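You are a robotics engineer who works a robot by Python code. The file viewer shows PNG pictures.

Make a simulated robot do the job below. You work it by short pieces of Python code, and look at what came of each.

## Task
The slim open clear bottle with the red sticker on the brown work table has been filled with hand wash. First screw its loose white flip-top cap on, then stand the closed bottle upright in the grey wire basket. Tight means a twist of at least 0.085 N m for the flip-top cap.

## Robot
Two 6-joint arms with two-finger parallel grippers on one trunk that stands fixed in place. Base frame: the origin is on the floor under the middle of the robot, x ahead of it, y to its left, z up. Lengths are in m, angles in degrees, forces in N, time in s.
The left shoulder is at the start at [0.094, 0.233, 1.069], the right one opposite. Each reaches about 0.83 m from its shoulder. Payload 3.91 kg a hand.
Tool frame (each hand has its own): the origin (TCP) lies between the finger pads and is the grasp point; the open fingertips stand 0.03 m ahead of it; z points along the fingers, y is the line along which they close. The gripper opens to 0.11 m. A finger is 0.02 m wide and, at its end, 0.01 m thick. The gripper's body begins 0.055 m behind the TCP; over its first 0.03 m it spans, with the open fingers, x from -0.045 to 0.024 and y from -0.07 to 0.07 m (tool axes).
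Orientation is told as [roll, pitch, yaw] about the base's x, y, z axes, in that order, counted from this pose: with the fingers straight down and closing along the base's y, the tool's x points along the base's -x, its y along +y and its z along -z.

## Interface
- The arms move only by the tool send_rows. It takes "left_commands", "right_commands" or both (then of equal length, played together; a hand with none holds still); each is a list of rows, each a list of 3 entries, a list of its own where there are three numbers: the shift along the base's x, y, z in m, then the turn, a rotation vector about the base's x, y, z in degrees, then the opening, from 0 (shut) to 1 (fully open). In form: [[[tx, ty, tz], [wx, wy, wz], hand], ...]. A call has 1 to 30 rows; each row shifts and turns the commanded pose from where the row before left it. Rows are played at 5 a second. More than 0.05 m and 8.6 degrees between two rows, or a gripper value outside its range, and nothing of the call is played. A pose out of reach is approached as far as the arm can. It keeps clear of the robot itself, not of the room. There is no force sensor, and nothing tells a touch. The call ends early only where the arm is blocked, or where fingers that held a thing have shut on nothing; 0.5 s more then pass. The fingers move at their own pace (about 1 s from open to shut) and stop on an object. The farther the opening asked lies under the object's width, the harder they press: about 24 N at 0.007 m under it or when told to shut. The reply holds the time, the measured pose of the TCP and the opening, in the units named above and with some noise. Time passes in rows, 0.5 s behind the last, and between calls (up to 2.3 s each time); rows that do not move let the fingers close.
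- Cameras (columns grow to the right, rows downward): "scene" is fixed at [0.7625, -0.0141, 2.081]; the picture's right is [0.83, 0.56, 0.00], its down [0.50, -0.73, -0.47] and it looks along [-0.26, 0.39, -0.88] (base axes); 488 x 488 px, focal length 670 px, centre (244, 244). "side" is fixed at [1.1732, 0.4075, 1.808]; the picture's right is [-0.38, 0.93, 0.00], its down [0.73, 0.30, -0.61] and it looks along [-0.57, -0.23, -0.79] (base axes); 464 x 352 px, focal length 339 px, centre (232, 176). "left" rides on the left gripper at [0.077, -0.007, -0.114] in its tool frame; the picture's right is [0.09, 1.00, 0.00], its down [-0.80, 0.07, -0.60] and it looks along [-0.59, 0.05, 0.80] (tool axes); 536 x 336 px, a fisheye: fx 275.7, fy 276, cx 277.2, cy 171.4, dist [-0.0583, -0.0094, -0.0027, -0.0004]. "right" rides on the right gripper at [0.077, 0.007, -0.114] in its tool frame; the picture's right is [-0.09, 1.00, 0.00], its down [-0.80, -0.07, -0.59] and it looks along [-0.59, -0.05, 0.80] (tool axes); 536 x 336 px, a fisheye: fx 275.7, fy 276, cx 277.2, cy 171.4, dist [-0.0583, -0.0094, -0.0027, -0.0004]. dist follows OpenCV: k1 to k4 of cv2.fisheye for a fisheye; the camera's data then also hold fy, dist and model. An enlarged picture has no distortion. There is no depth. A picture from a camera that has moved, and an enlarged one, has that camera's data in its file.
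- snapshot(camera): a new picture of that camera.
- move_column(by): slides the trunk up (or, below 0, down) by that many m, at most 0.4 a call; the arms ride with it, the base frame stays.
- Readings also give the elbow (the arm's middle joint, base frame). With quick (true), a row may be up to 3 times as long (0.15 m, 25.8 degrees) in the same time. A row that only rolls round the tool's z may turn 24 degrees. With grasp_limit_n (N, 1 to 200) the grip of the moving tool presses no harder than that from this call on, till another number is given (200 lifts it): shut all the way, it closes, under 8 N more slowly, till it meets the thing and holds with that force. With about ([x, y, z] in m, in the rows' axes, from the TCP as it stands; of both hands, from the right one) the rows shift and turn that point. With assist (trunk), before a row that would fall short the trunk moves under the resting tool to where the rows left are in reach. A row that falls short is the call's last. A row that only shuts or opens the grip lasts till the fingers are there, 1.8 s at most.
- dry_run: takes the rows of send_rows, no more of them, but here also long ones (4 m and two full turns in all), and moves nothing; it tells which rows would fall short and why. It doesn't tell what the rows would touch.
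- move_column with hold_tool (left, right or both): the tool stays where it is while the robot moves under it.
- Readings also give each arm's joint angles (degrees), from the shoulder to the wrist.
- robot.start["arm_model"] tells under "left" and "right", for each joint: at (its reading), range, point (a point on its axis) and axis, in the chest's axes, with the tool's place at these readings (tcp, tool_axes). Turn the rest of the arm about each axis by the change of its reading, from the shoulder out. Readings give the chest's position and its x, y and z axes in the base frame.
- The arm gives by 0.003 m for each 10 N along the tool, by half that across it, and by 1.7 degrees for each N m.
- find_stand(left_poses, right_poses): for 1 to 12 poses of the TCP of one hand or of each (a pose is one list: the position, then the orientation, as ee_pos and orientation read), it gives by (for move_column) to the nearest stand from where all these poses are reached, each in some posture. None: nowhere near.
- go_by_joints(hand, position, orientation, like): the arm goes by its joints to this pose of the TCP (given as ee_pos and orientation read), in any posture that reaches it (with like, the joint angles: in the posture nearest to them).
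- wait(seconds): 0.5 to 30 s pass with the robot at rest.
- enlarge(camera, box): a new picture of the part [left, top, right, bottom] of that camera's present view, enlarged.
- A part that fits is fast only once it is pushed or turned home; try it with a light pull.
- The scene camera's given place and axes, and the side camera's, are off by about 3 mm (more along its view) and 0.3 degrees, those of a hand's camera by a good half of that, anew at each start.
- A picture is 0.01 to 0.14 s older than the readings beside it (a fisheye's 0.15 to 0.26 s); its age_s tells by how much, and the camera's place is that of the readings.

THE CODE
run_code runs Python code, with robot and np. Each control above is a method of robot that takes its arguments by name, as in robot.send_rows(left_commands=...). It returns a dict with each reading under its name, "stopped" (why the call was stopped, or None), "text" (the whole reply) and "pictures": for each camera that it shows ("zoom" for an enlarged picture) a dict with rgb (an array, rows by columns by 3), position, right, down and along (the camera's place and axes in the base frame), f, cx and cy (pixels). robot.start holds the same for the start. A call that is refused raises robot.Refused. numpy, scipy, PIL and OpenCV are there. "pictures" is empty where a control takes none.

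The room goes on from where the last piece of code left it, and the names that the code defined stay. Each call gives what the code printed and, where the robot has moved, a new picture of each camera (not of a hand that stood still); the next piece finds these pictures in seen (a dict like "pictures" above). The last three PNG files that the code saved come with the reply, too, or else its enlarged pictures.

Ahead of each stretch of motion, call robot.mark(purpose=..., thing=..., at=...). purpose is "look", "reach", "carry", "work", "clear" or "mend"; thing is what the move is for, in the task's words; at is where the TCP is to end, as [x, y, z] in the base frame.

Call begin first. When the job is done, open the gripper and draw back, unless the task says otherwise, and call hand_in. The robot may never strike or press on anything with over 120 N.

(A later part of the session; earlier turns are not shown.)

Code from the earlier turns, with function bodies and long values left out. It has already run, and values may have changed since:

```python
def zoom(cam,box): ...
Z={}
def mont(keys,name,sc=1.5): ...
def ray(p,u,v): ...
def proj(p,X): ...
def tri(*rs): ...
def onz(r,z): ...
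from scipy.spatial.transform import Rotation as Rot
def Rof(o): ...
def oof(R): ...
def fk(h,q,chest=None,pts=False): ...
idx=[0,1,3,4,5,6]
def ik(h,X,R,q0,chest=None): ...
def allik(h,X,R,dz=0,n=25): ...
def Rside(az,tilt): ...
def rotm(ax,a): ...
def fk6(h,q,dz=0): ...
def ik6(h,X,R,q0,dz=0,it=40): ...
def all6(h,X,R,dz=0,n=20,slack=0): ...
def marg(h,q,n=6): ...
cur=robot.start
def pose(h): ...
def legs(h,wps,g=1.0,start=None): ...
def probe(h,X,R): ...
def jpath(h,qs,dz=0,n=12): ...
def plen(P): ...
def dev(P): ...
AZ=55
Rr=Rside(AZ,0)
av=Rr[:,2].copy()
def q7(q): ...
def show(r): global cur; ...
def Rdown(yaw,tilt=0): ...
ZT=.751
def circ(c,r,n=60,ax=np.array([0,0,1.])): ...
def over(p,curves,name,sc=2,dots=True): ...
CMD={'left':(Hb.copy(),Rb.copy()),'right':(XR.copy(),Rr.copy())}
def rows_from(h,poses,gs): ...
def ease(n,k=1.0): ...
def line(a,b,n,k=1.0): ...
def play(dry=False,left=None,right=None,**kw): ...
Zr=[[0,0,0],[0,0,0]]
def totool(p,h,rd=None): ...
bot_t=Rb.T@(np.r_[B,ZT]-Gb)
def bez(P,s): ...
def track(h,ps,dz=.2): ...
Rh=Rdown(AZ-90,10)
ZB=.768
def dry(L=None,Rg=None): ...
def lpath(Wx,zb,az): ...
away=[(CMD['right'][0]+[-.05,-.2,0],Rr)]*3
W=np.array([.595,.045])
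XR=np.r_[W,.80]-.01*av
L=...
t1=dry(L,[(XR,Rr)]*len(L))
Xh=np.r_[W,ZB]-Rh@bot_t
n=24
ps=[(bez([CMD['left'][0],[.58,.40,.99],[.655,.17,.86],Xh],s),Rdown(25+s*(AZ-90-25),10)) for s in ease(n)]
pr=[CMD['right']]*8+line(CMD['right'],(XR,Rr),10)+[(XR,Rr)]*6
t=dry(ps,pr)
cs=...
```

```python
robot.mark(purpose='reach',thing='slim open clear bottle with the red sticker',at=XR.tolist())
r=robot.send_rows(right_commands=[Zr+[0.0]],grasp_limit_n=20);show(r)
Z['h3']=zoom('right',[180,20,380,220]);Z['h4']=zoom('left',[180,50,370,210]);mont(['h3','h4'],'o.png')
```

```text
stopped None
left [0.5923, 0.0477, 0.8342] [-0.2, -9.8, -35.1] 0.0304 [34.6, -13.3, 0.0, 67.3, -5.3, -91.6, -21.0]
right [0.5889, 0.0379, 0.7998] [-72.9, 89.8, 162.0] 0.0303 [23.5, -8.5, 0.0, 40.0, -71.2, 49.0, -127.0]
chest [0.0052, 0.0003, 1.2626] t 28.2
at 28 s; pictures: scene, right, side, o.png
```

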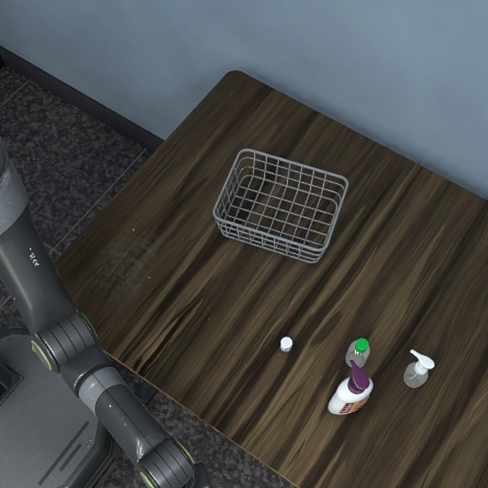

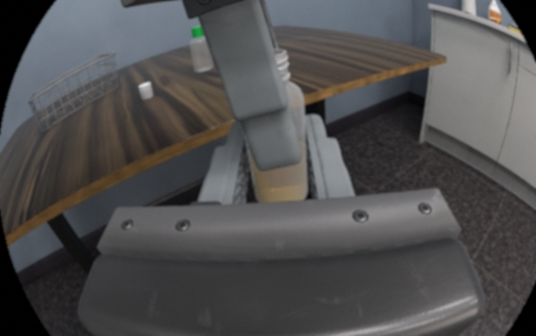

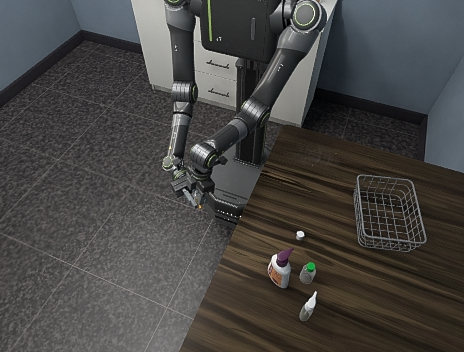

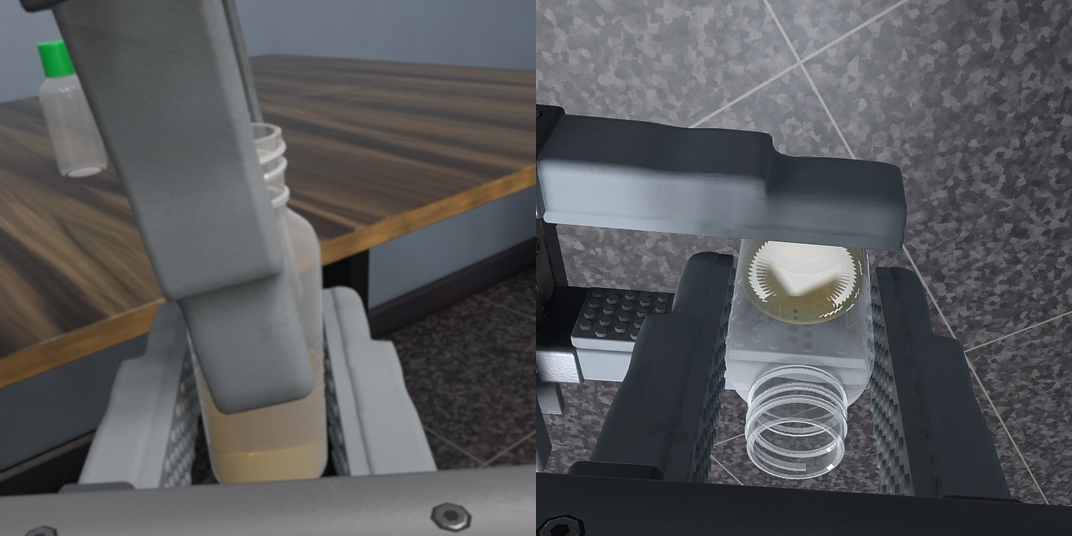

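```python
C=np.array([.5735,.4172])
Hc=np.r_[C,.835];Rc=Rdown(91,0)
Xu=Xh+[-.003,.003,.058]
p1=[(Xh,Rh)]*3+[(Xh+s*(Xu-Xh),Rh) for s in (.08,.3,.62,1.)]
n=20
ss=np.cumsum(np.r_[.7,.85,np.ones(n-6),.85,.65,.4,.15]);ss/=ss[-1]
sm=lambda t:3*t*t-2*t**3
p2=[(bez([Xu,Xu+[0,.02,.07],[.56,.40,.93],Hc],s),Rdown(-35+126*s,10*(1-sm(s)))) for s in ss]
ps=p1+p2
print(track('left',ps)[::3]);t=dry(ps);print(t)
if 'every row' in t:
    robot.mark(purpose='clear',thing='slim open clear bottle with the red sticker',at=Xu.tolist())
    r=robot.send_rows(left_commands=[Zr+[0.42]]);show(r)
    if r['right_width']>.028:
        robot.mark(purpose='reach',thing='white flip-top cap',at=[*C,.786])
        ps=ps[3:]
        r=play(left=(ps,[.42]*len(ps)))
        Z['c1']=zoom('left',[230,45,330,145])
        over(Z['c1'],[circ([*C,ZT],.0116),circ([*C,ZT+.0245],.0116)],'o.png')
        Z['r1']=zoom('right',[180,20,380,220]);over(Z['r1'],cs,'k.png')
```

```text
[[  35.  -13.   66.   -5.  -91.  -21.   10.    0.]
 [  35.  -13.   67.   -5.  -91.  -21.   10.    0.]
 [  36.  -13.   75.   -5. -101.  -21.   10.    0.]
 [  36.  -12.   81.   -7. -106.   -4.    9.    0.]
 [  36.   -5.   86.   -4. -113.   14.    2.    0.]
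 [  34.    7.   87.    6. -116.   34.   -1.    0.]
 [  32.   19.   83.   17. -113.   53.    2.    0.]
 [  31.   26.   74.   25. -105.   70.   10.    0.]
 [  31.   28.   64.   26.  -97.   83.   18.    0.]]
left hand would fall short: row 16 (row 16: joint 5 at its end (1 is at the shoulder); short by 0.02 m and 5.0 degrees; another posture of the arm reaches the last pose)
at 28 s; pictures: scene, side
```

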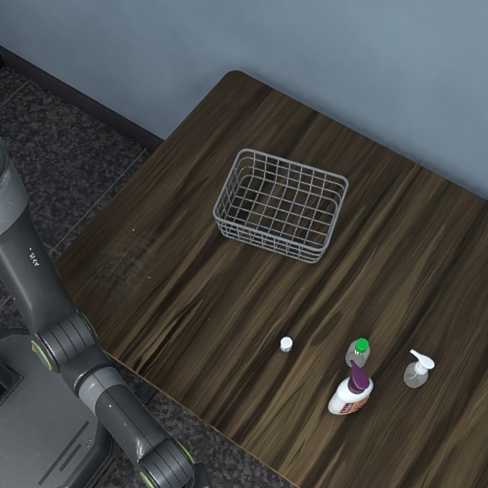

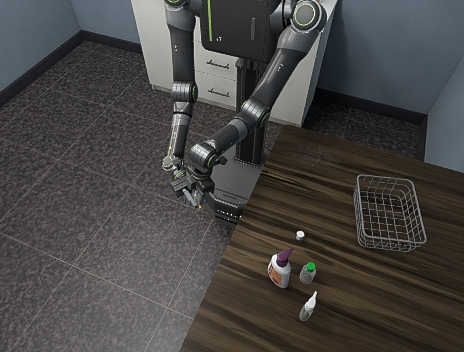

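```python
Xu=Xh+[-.001,.002,.060]
p1=[(Xh+s*(Xu-Xh),Rh) for s in (.08,.33,.68,1.)]
def Rmix(s):
    tl=Rot.from_matrix(Rh@Rdown(-35,0).T).as_rotvec()
    return Rot.from_rotvec(tl*(1-sm(s))).as_matrix()@Rdown(-35+126*s,0)
p2=[(bez([Xu,Xu+[0,.02,.035],[.575,.38,.88],Hc],s),Rmix(s)) for s in ss]
ps=p1+p2
print(track('left',ps)[::3]);t=dry(ps);print(t)
if 'every row' in t:
    robot.mark(purpose='clear',thing='slim open clear bottle with the red sticker',at=Xu.tolist())
    r=robot.send_rows(left_commands=[Zr+[0.42]]);show(r)
    if r['right_width']>.028 and r['left_width']>.04:
        robot.mark(purpose='reach',thing='white flip-top cap',at=[*C,.786])
        r=play(left=(ps,[.42]*len(ps)))
        Z['c1']=zoom('left',[230,45,330,145])
        over(Z['c1'],[circ([*C,ZT],.0116),circ([*C,ZT+.0245],.0116)],'o.png')
        Z['r1']=zoom('right',[180,20,380,220]);over(Z['r1'],cs,'k.png')
```

```text
[[  35.  -13.   67.   -5.  -91.  -21.   10.    0.]
 [  37.  -13.   75.   -5. -101.  -21.   10.    0.]
 [  37.  -10.   78.   -3. -105.   -3.   10.    0.]
 [  35.   -3.   82.    3. -108.   16.    7.    0.]
 [  33.    7.   82.   12. -109.   35.    6.    0.]
 [  32.   18.   78.   20. -107.   53.    8.    0.]
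 [  31.   25.   70.   24. -101.   69.   14.    0.]
 [  31.   28.   63.   26.  -96.   83.   19.    0.]]
every row is in reach
stopped None
left [0.5922, 0.0478, 0.834] [-0.2, -9.8, -35.0] 0.0465 [34.5, -13.3, 0.0, 67.3, -5.2, -91.6, -20.9]
right [0.5895, 0.0364, 0.8006] [-58.1, 89.7, 176.8] 0.0303 [23.6, -8.4, 0.0, 39.8, -71.1, 49.0, -127.0]
chest [0.0053, 0.0002, 1.2626] t 29.0
stopped None
left [0.5728, 0.4162, 0.8344] [-0.2, 0.1, 91.1] 0.0465 [30.7, 28.0, 0.0, 64.0, 26.2, -96.2, 86.6]
right [0.5902, 0.0373, 0.7995] [-47.6, 89.7, -172.6] 0.0303 [23.5, -8.4, 0.0, 40.0, -71.2, 49.0, -126.8]
chest [0.0053, 0.0009, 1.263] t 34.7
at 35 s; pictures: scene, right, left, side, o.png, k.png
```

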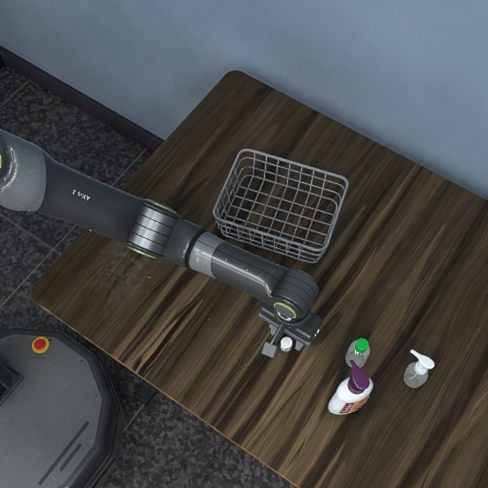

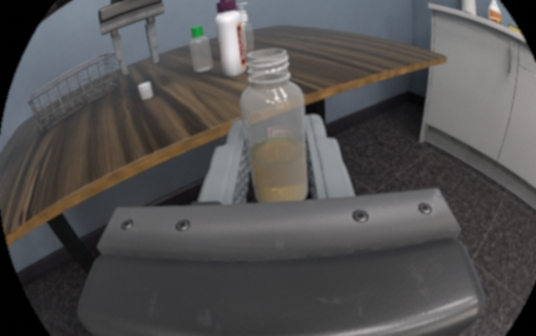

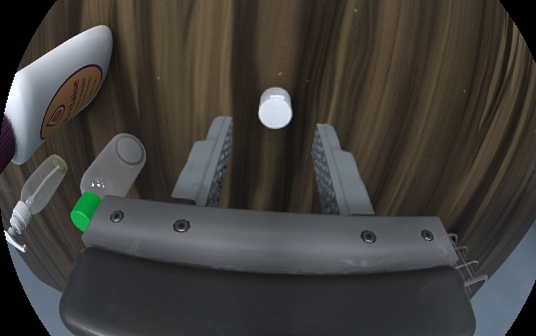

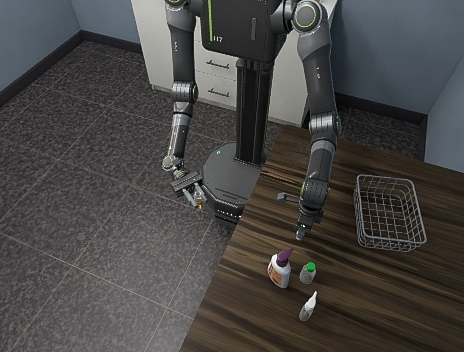

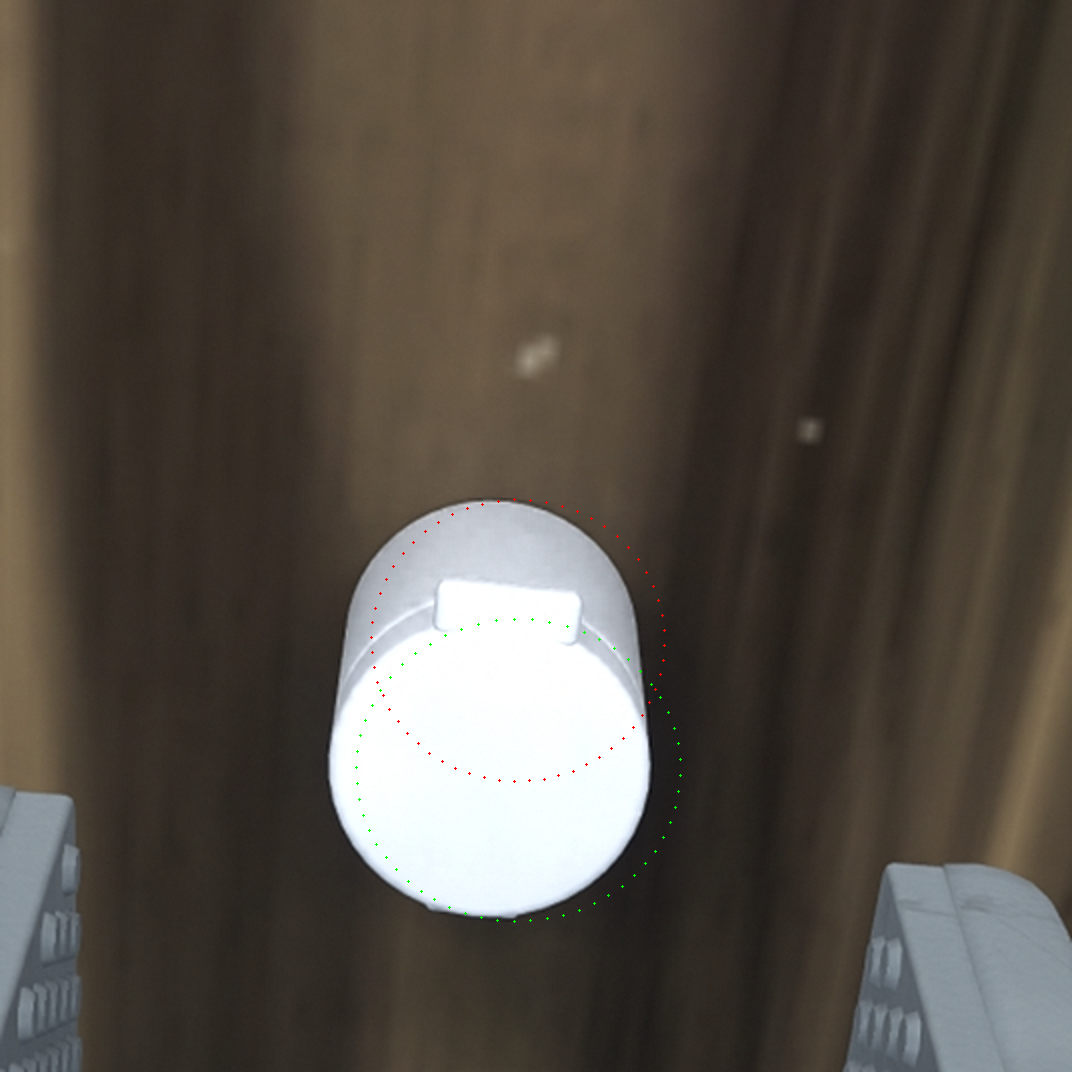

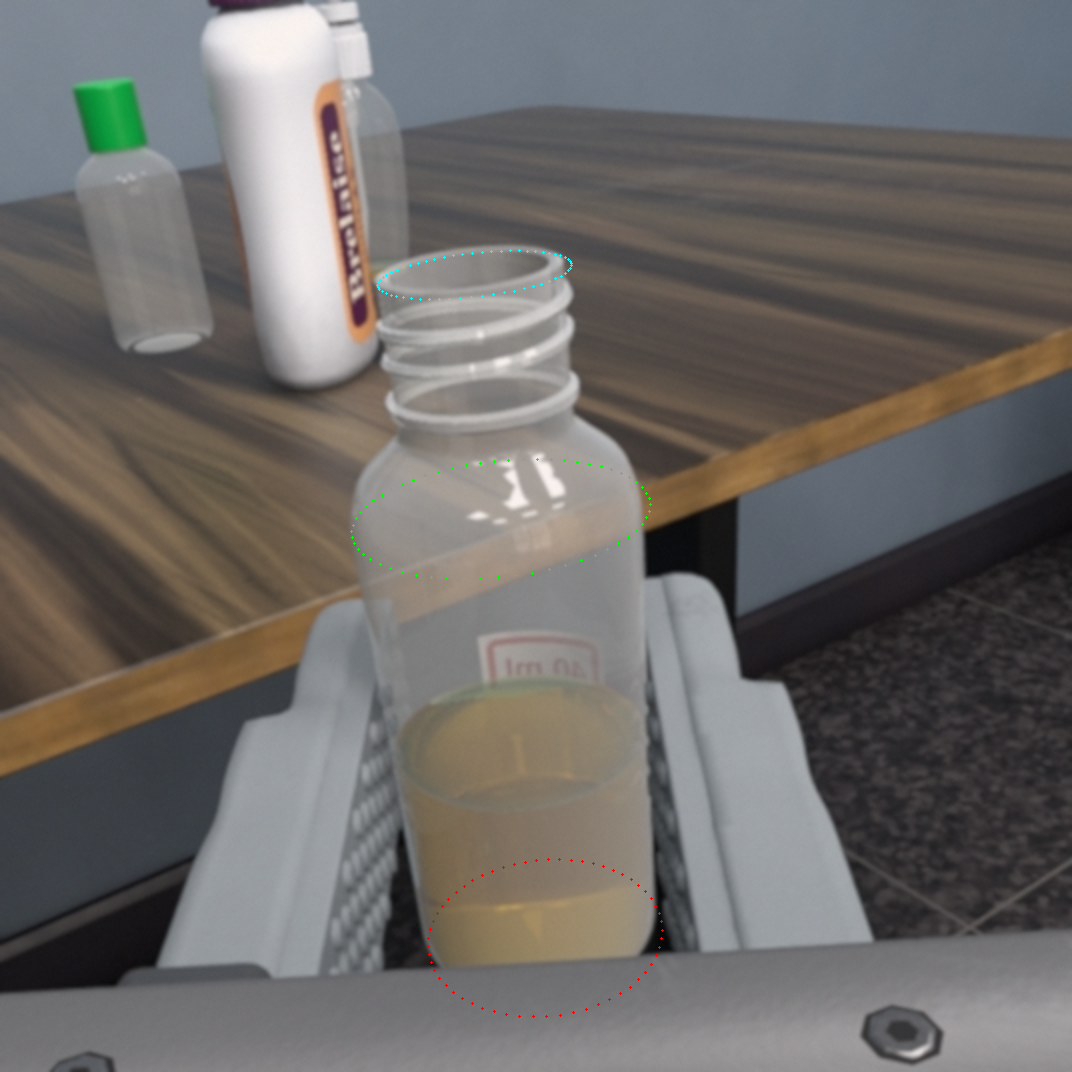

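```python
def fingers(X,R,w):
    pts=[]
    for s in (-1,1):
        for yy in (w/2,w/2+.01):
            for x in np.linspace(-.01,.01,6): pts.append([x,s*yy,.03])
            for x in (-.01,.01):
                for z in np.linspace(0,.03,7): pts.append([x,s*yy,z])
    return X+np.array(pts)@R.T
F=fingers(*CMD['left'],.0465)
cc=[circ([*C,ZT],.0116),circ([*C,ZT+.0245],.0116),F]
Z['a']=zoom('side',[280,212,324,245]);Z['b']=zoom('right',[108,45,168,105]);Z['c']=zoom('left',[200,70,350,190])
a_=over(Z['a'],cc,'o.png');b_=over(Z['b'],cc,'k.png');over(Z['c'],cc,'b.png')
print(onz(ray(Z['c1'],490/2,765/2),ZT+.0245))
```

```text
[0.5756 0.4166 0.7755]
at 35 s; pictures: o.png, k.png, b.png
```

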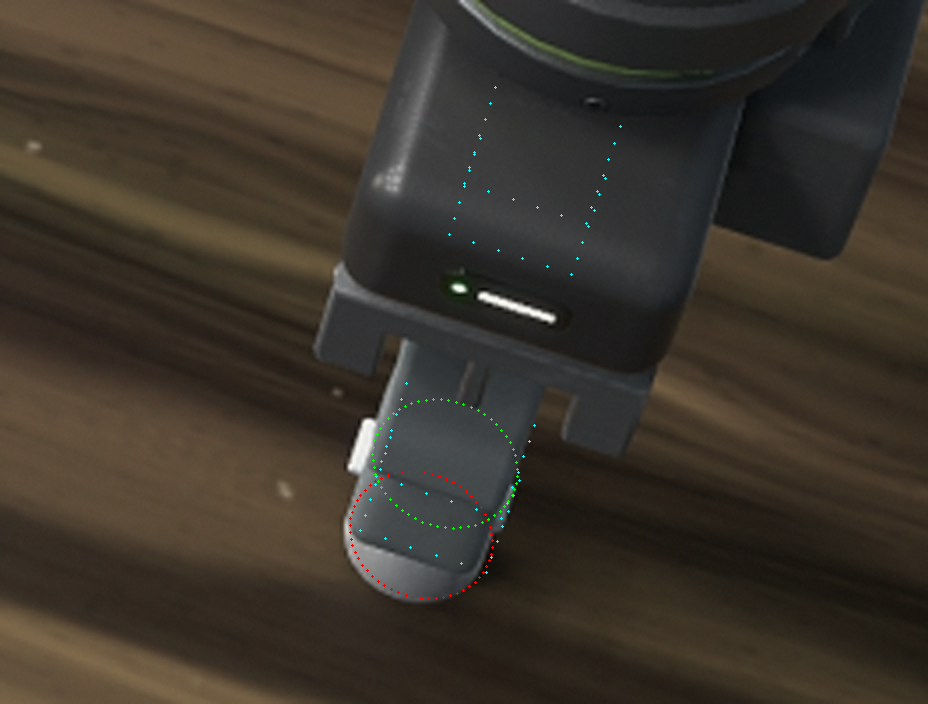

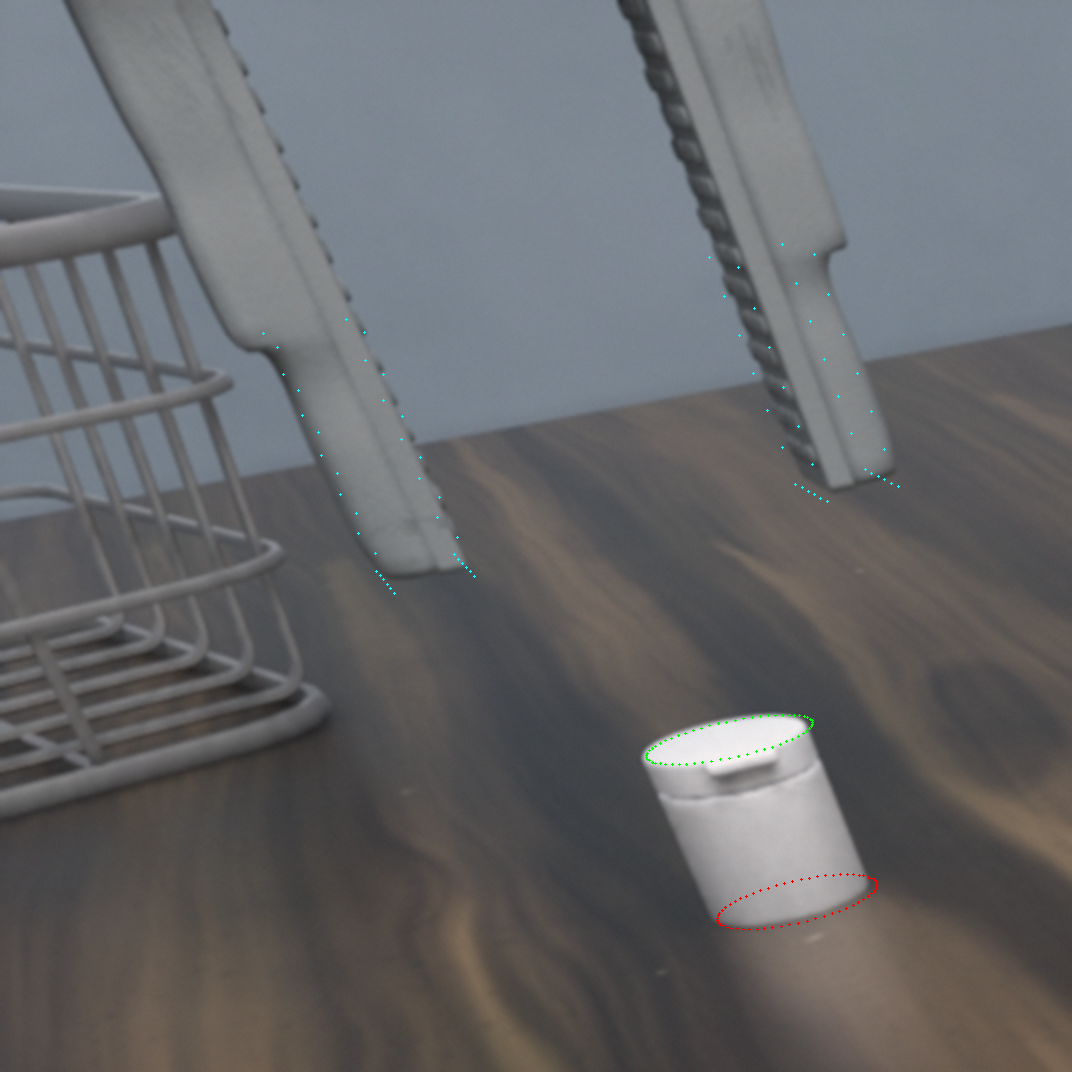

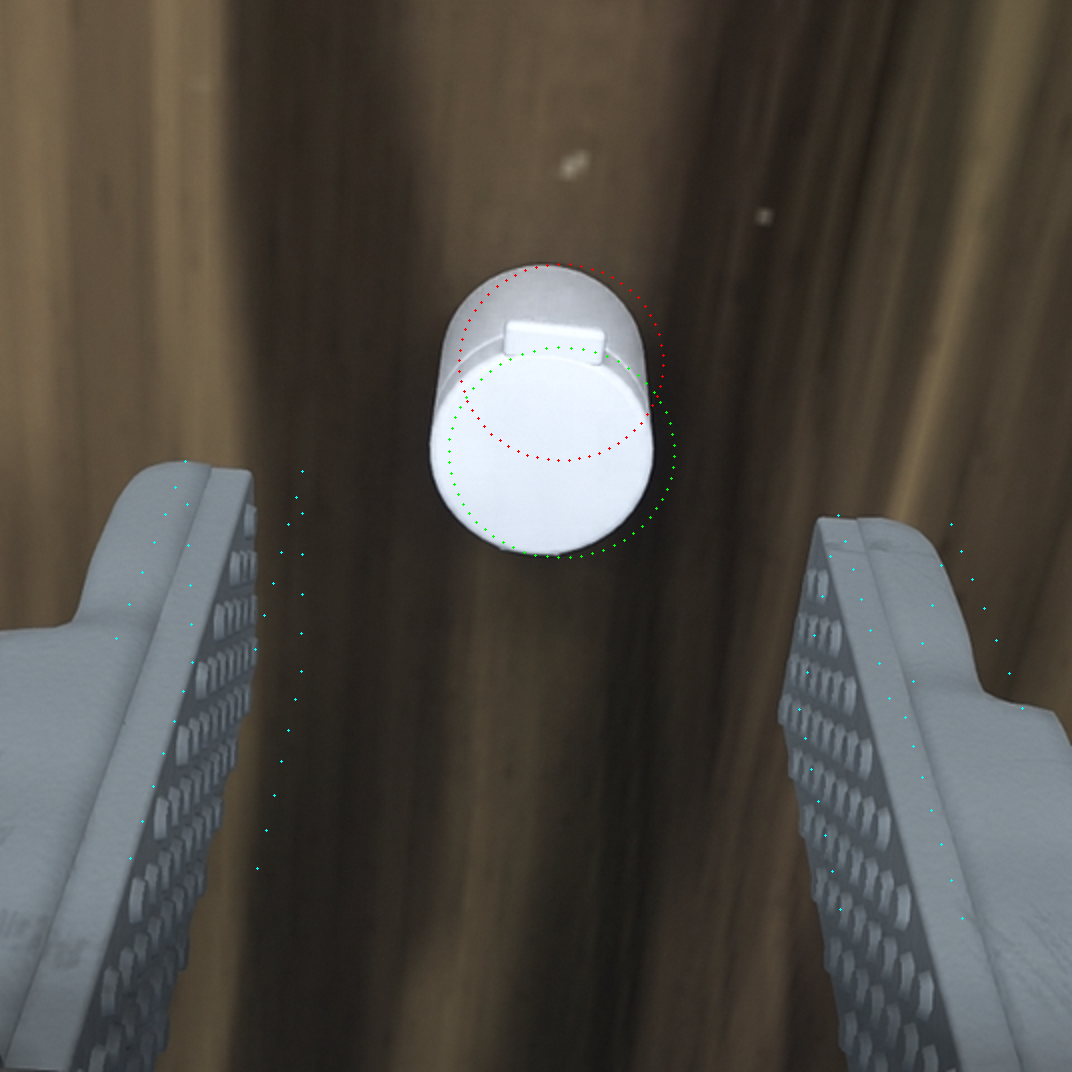

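```python
C=np.array([.5731,.4173]);Gc=np.r_[C,.7855]
robot.mark(purpose='reach',thing='white flip-top cap',at=Gc.tolist())
ps=line(CMD['left'],(Gc,Rc),6)
r=play(left=(ps,[.42]*6))
F=fingers(*CMD['left'],.0465)
cc=[circ([*C,ZT],.0116),circ([*C,ZT+.0245],.0116),F]
Z['a']=zoom('side',[280,217,324,250]);Z['b']=zoom('right',[114,55,174,115]);Z['c']=zoom('left',[200,70,350,190])
over(Z['a'],cc,'o.png');over(Z['b'],cc,'k.png');over(Z['c'],cc,'b.png')
```

```text
stopped None
left [0.573, 0.4181, 0.7844] [-0.1, 0.1, 91.1] 0.0465 [31.0, 25.7, 0.0, 54.7, 24.1, -87.5, 83.8]
right [0.5902, 0.0374, 0.7994] [-48.4, 89.7, -173.6] 0.0303 [23.5, -8.4, 0.0, 40.0, -71.2, 49.0, -126.8]
chest [0.0054, 0.0008, 1.263] t 36.2
at 36 s; pictures: scene, left, side, o.png, k.png, b.png
```

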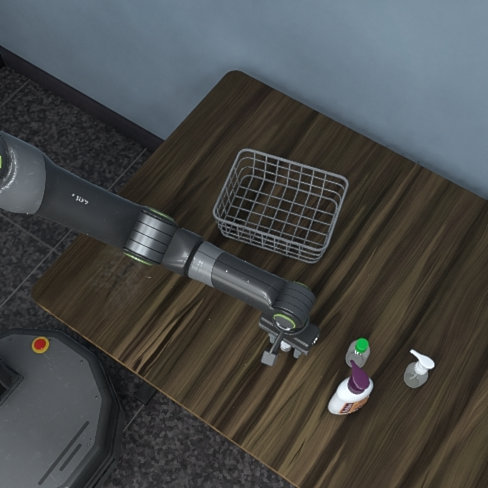

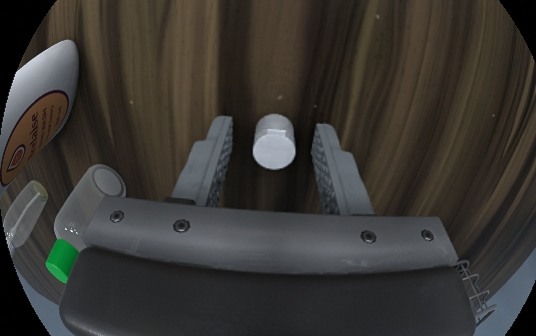

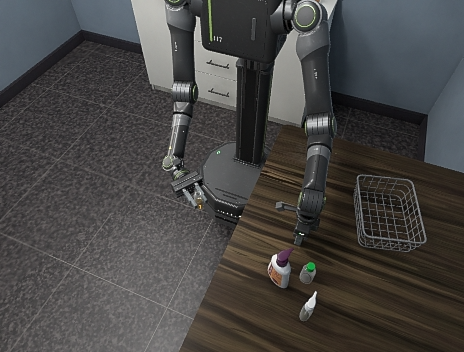

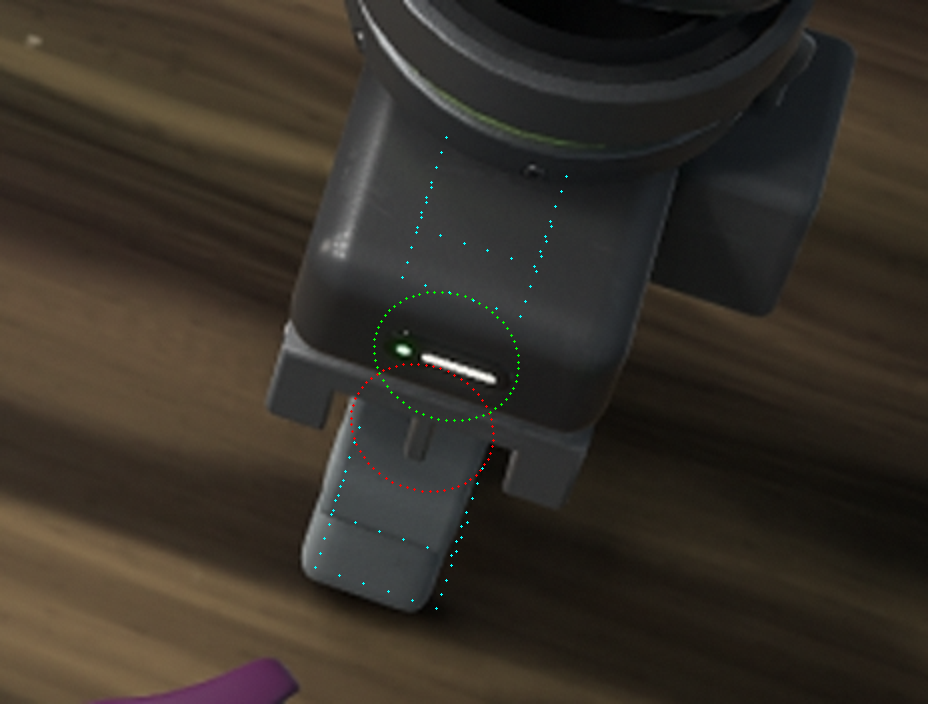

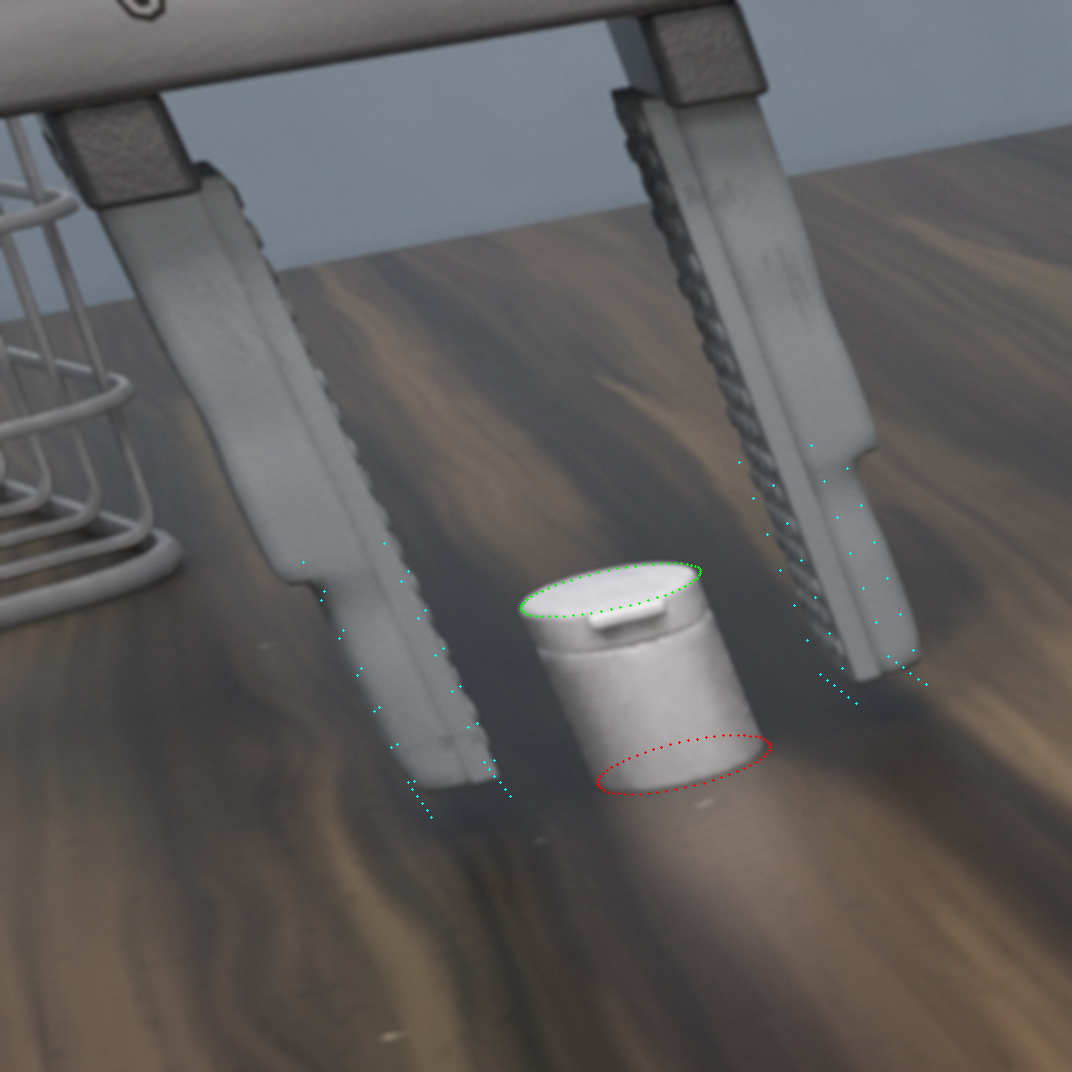

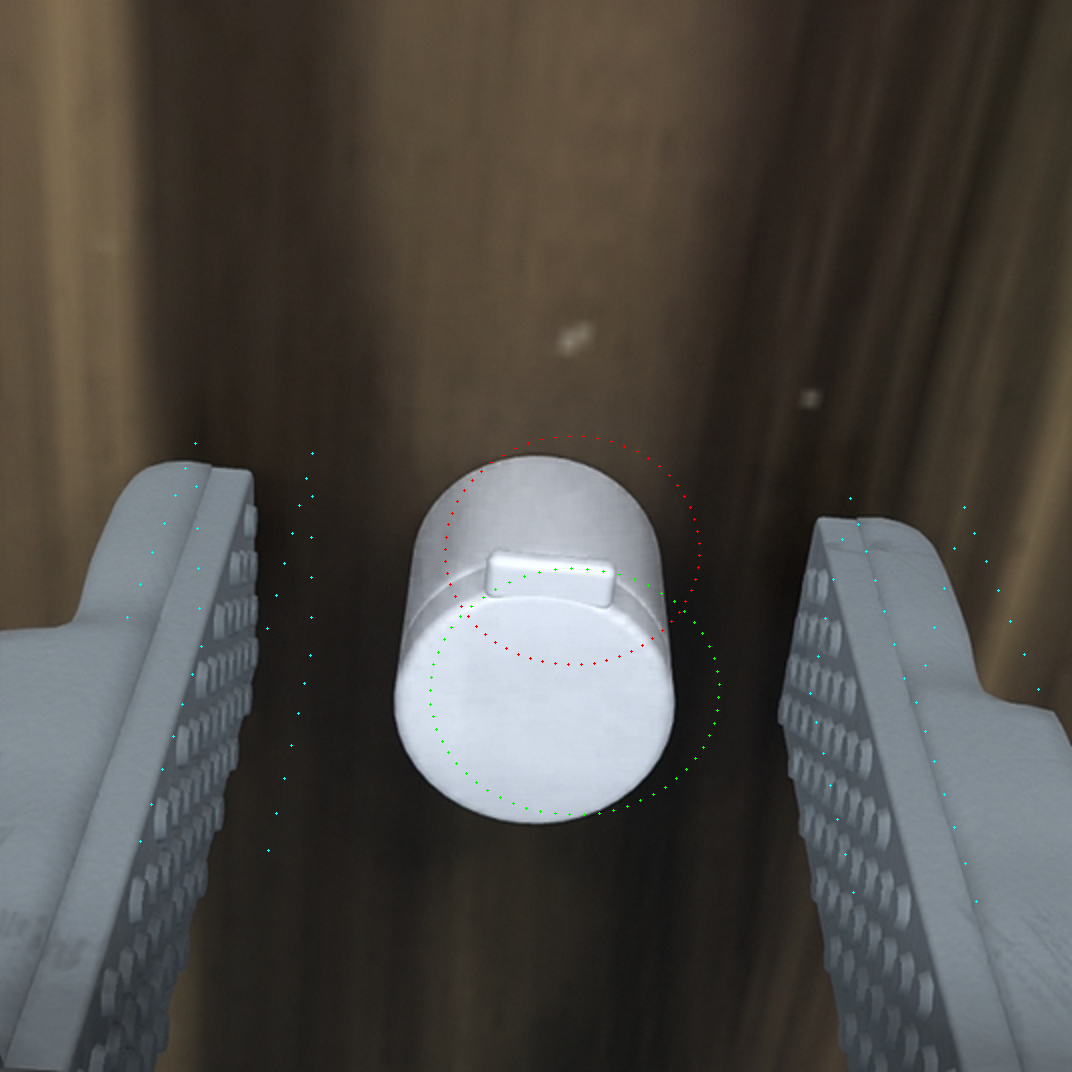

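```python
r=robot.send_rows(left_commands=[Zr+[0.0]],grasp_limit_n=12);show(r)
Z['cg']=zoom('left',[200,70,350,190])
Hs=np.r_[W,.896];Y0=146
n=22
ps=[(bez([Gc,Gc+[0,0,.09],[.60,.25,.90],Hs],s),Rdown(91+(Y0-91)*sm(s),0)) for s in ease(n)]
print(track('left',ps)[::3]);t=dry(ps);print(t)
if 'every row' in t and .018<r['left_width']<.025:
    robot.mark(purpose='carry',thing='white flip-top cap',at=[*W,.877])
    r=play(left=(ps,[0]*n))
    Z['r2']=zoom('right',[208,0,328,120]);over(Z['r2'],[],'k.png')
    Z['l2']=zoom('left',[200,50,350,190]);over(Z['l2'],[],'o.png')
```

```text
stopped None
left [0.5735, 0.4164, 0.7847] [0.1, -0.1, 91.0] 0.0224 [31.1, 25.6, 0.0, 54.5, 23.8, -87.7, 83.8]
right [0.5901, 0.0374, 0.7995] [-48.0, 89.7, -173.1] 0.0303 [23.5, -8.4, 0.0, 39.9, -71.2, 49.0, -126.8]
chest [0.0052, 0.0008, 1.263] t 38.2
[[  32.   26.   53.   24.  -87.   83.   28.    0.]
 [  31.   26.   58.   24.  -91.   86.   24.    0.]
 [  31.   25.   65.   24.  -98.   96.   17.    0.]
 [  33.   20.   72.   20. -105.  115.   10.    0.]
 [  36.   10.   75.   12. -110.  136.    5.    0.]
 [  39.   -1.   73.    2. -110.  152.    5.    0.]
 [  42.  -10.   67.   -4. -108.  161.    7.    0.]
 [  44.  -13.   63.   -6. -106.  163.    9.    0.]]
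every row is in reach
stopped None
left [0.5959, 0.0437, 0.896] [0.1, 0.1, 145.7] 0.0224 [43.5, -13.2, 0.0, 65.0, -6.2, -106.7, 162.5]
right [0.5914, 0.0375, 0.7997] [-61.8, 89.7, 173.2] 0.0303 [23.5, -8.5, 0.0, 40.0, -71.3, 49.0, -126.8]
chest [0.0049, -0.0005, 1.2632] t 43.7
at 44 s; pictures: scene, right, left, side, k.png, o.png
```

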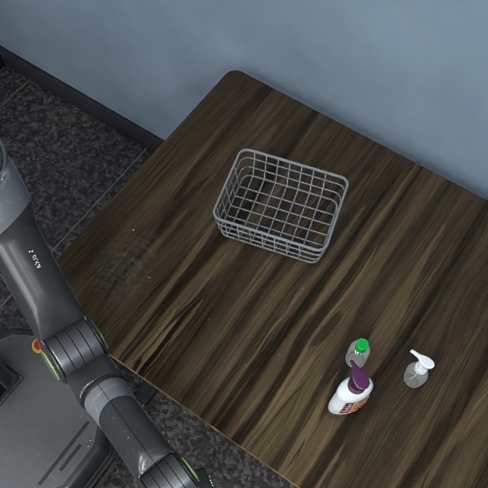

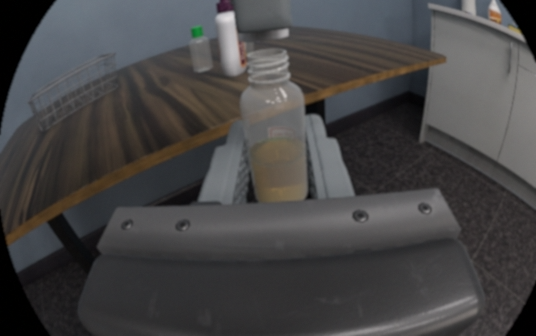

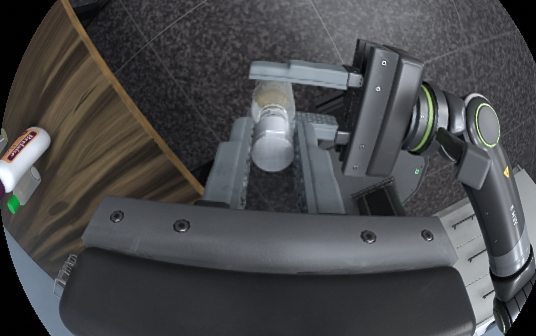

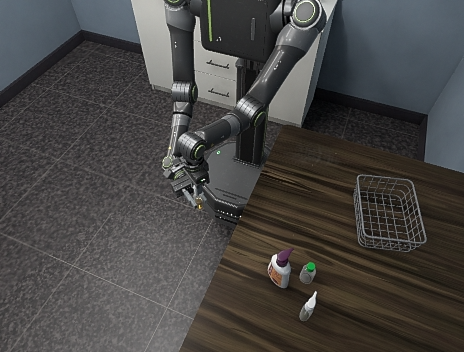

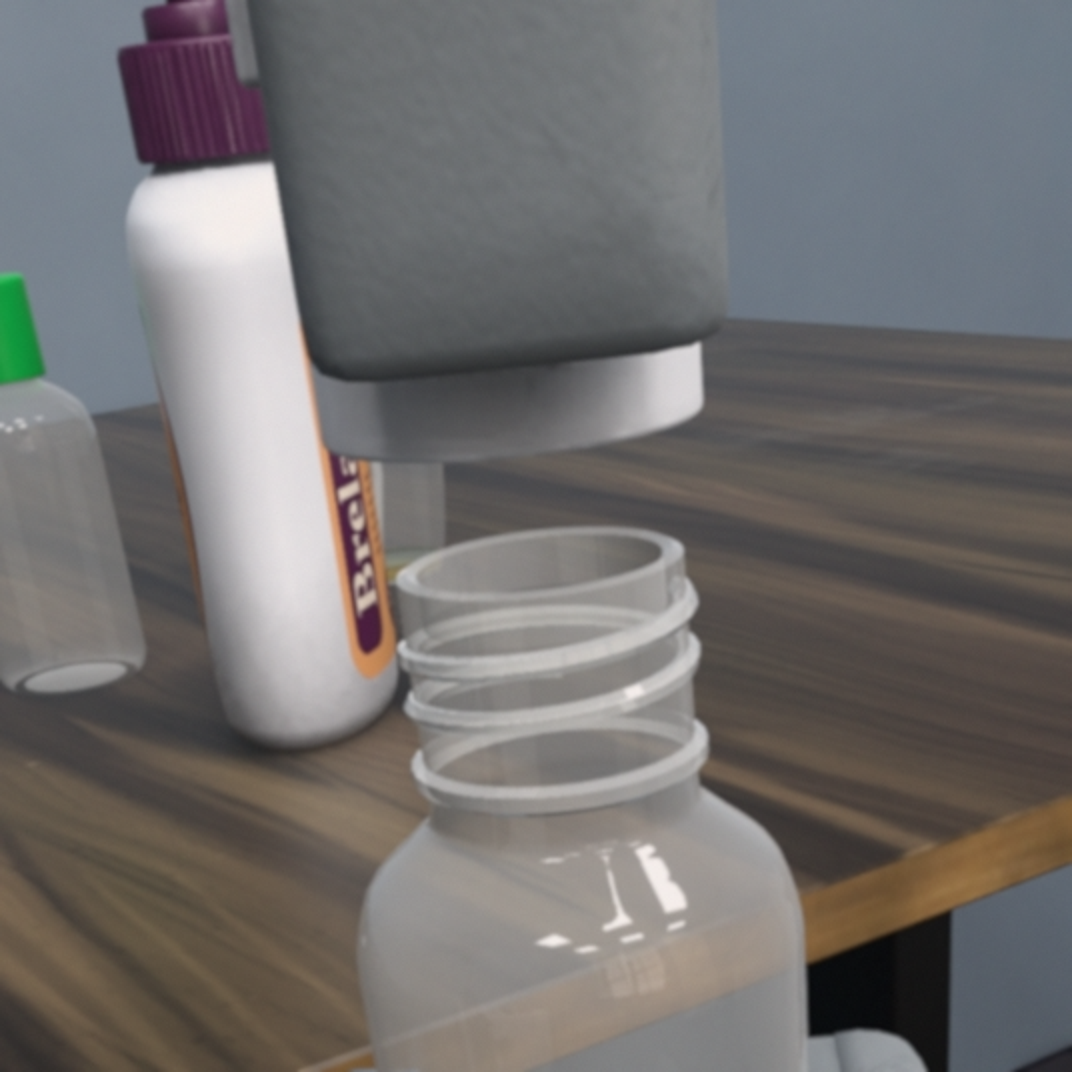

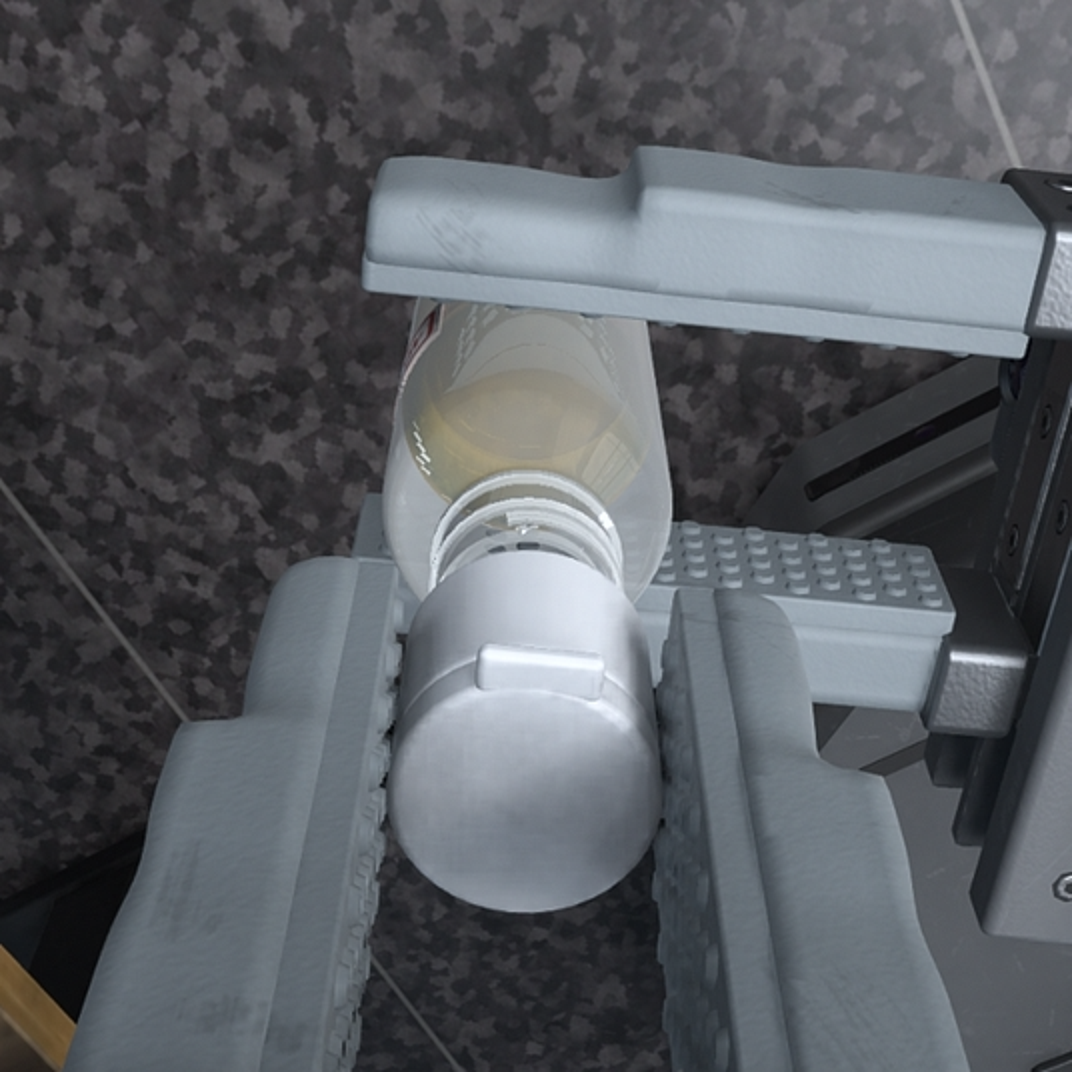

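```python
bv=Rr[:,1].copy();print(av,bv)
W3=np.r_[W,0]
def onpl(r,n,d=0):
    o,dd=r;X=o+dd*((d-(o-W3)@n)/(dd@n));return np.array([(X-W3)@av,(X-W3)@bv,X[2]])*1000
def pair(p,u1,u2,n,d=0):
    A=onpl(ray(p,u1[0]/2,u1[1]/2),n,d);B_=onpl(ray(p,u2[0]/2,u2[1]/2),n,d);return ((A+B_)/2).round(2),(B_-A).round(2)
for nm,u1,u2,d in [('capbot',(323,440),(704,405),0),('mouth',(396,582),(685,546),0),('collar',(412,775),(709,742),0),('shoulder',(359,955),(804,915),0),('finger',(298,315),(727,270),-.018),('fingerhi',(248,30),(716,0),-.018)]:
    print(nm,*pair(Z['r2'],u1,u2,av,d))
print('thread',onpl(ray(Z['r2'],398/2,652/2),av),onpl(ray(Z['r2'],404/2,704/2),av),onpl(ray(Z['r2'],698/2,597/2),av),onpl(ray(Z['r2'],700/2,648/2),av))
for nm,u1,u2 in [('r1 sh',(352,520),(641,495)),('r1 low',(420,920),(654,900))]: print(nm,*pair(Z['r1'],u1,u2,av))
for nm,u1,u2 in [('captop',(387,778),(663,802)),('capbot',(403,650),(648,670)),('collar',(432,552),(623,568)),('shoulder',(384,500),(672,525)),('low',(416,300),(647,320))]:
    print(nm,*pair(Z['l2'],u1,u2,bv))
```

```text
[ 0.5736  0.8192 -0.    ] [ 0.8192 -0.5736  0.    ]
capbot [  0.    -0.4  858.99] [ 0.   22.89 -0.25]
mouth [  0.     0.3  851.05] [-0.   18.15  0.41]
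collar [ -0.     0.23 839.09] [-0.   19.78  0.33]
shoulder [  0.     0.31 826.87] [-0.   31.31  0.05]
finger [-18.     1.38 867.18] [-0.   21.28 -0.06]
fingerhi [-18.     1.38 878.12] [-0.   21.47 -0.89]
thread [  0.      -9.3245 846.7047] [  0.      -9.4564 843.4866] [  0.       9.9875 848.2297] [  0.       9.9145 845.1744]
r1 sh [ -0.    -0.4  828.72] [-0.   31.05 -0.09]
r1 low [ -0.    -0.77 772.07] [-0.   31.69  0.58]
captop [  2.89   0.   889.4 ] [-22.51   0.     0.14]
capbot [  3.05   0.   867.47] [-22.45  -0.    -0.31]
collar [  3.06  -0.   846.5 ] [-19.34   0.    -0.36]
shoulder [  3.05  -0.   834.92] [-30.7   0.   -0.5]
low [  3.1    0.   767.89] [-31.74  -0.    -1.4 ]
at 44 s; pictures: none, as the robot has not moved
```

```python
S1=Hs+.0007*bv-[0,0,.0145]
ps=line(CMD['left'],(S1,Rdown(Y0,0)),6)
ps=[(np.r_[(Hs+.0007*bv*min(1,(i+1)/2))[:2],p[0][2]],p[1]) for i,p in enumerate(ps)]
r=play(left=(ps,[0]*6))
def look2(tag):
    Z['r'+tag]=zoom('right',[208,0,328,120]);over(Z['r'+tag],[],'k.png')
    Z['l'+tag]=zoom('left',[200,50,350,190]);over(Z['l'+tag],[],'o.png')
look2('3')
```

```text
stopped None
left [0.5959, 0.0431, 0.8789] [0.1, 0.1, 146.1] 0.0224 [43.1, -13.3, 0.0, 62.7, -6.4, -104.1, 163.1]
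right [0.5911, 0.0375, 0.7996] [-65.2, 89.8, 169.6] 0.0303 [23.5, -8.5, 0.0, 40.0, -71.3, 49.0, -126.9]
chest [0.0049, -0.0005, 1.2632] t 45.1
at 45 s; pictures: scene, right, left, side, k.png, o.png
```

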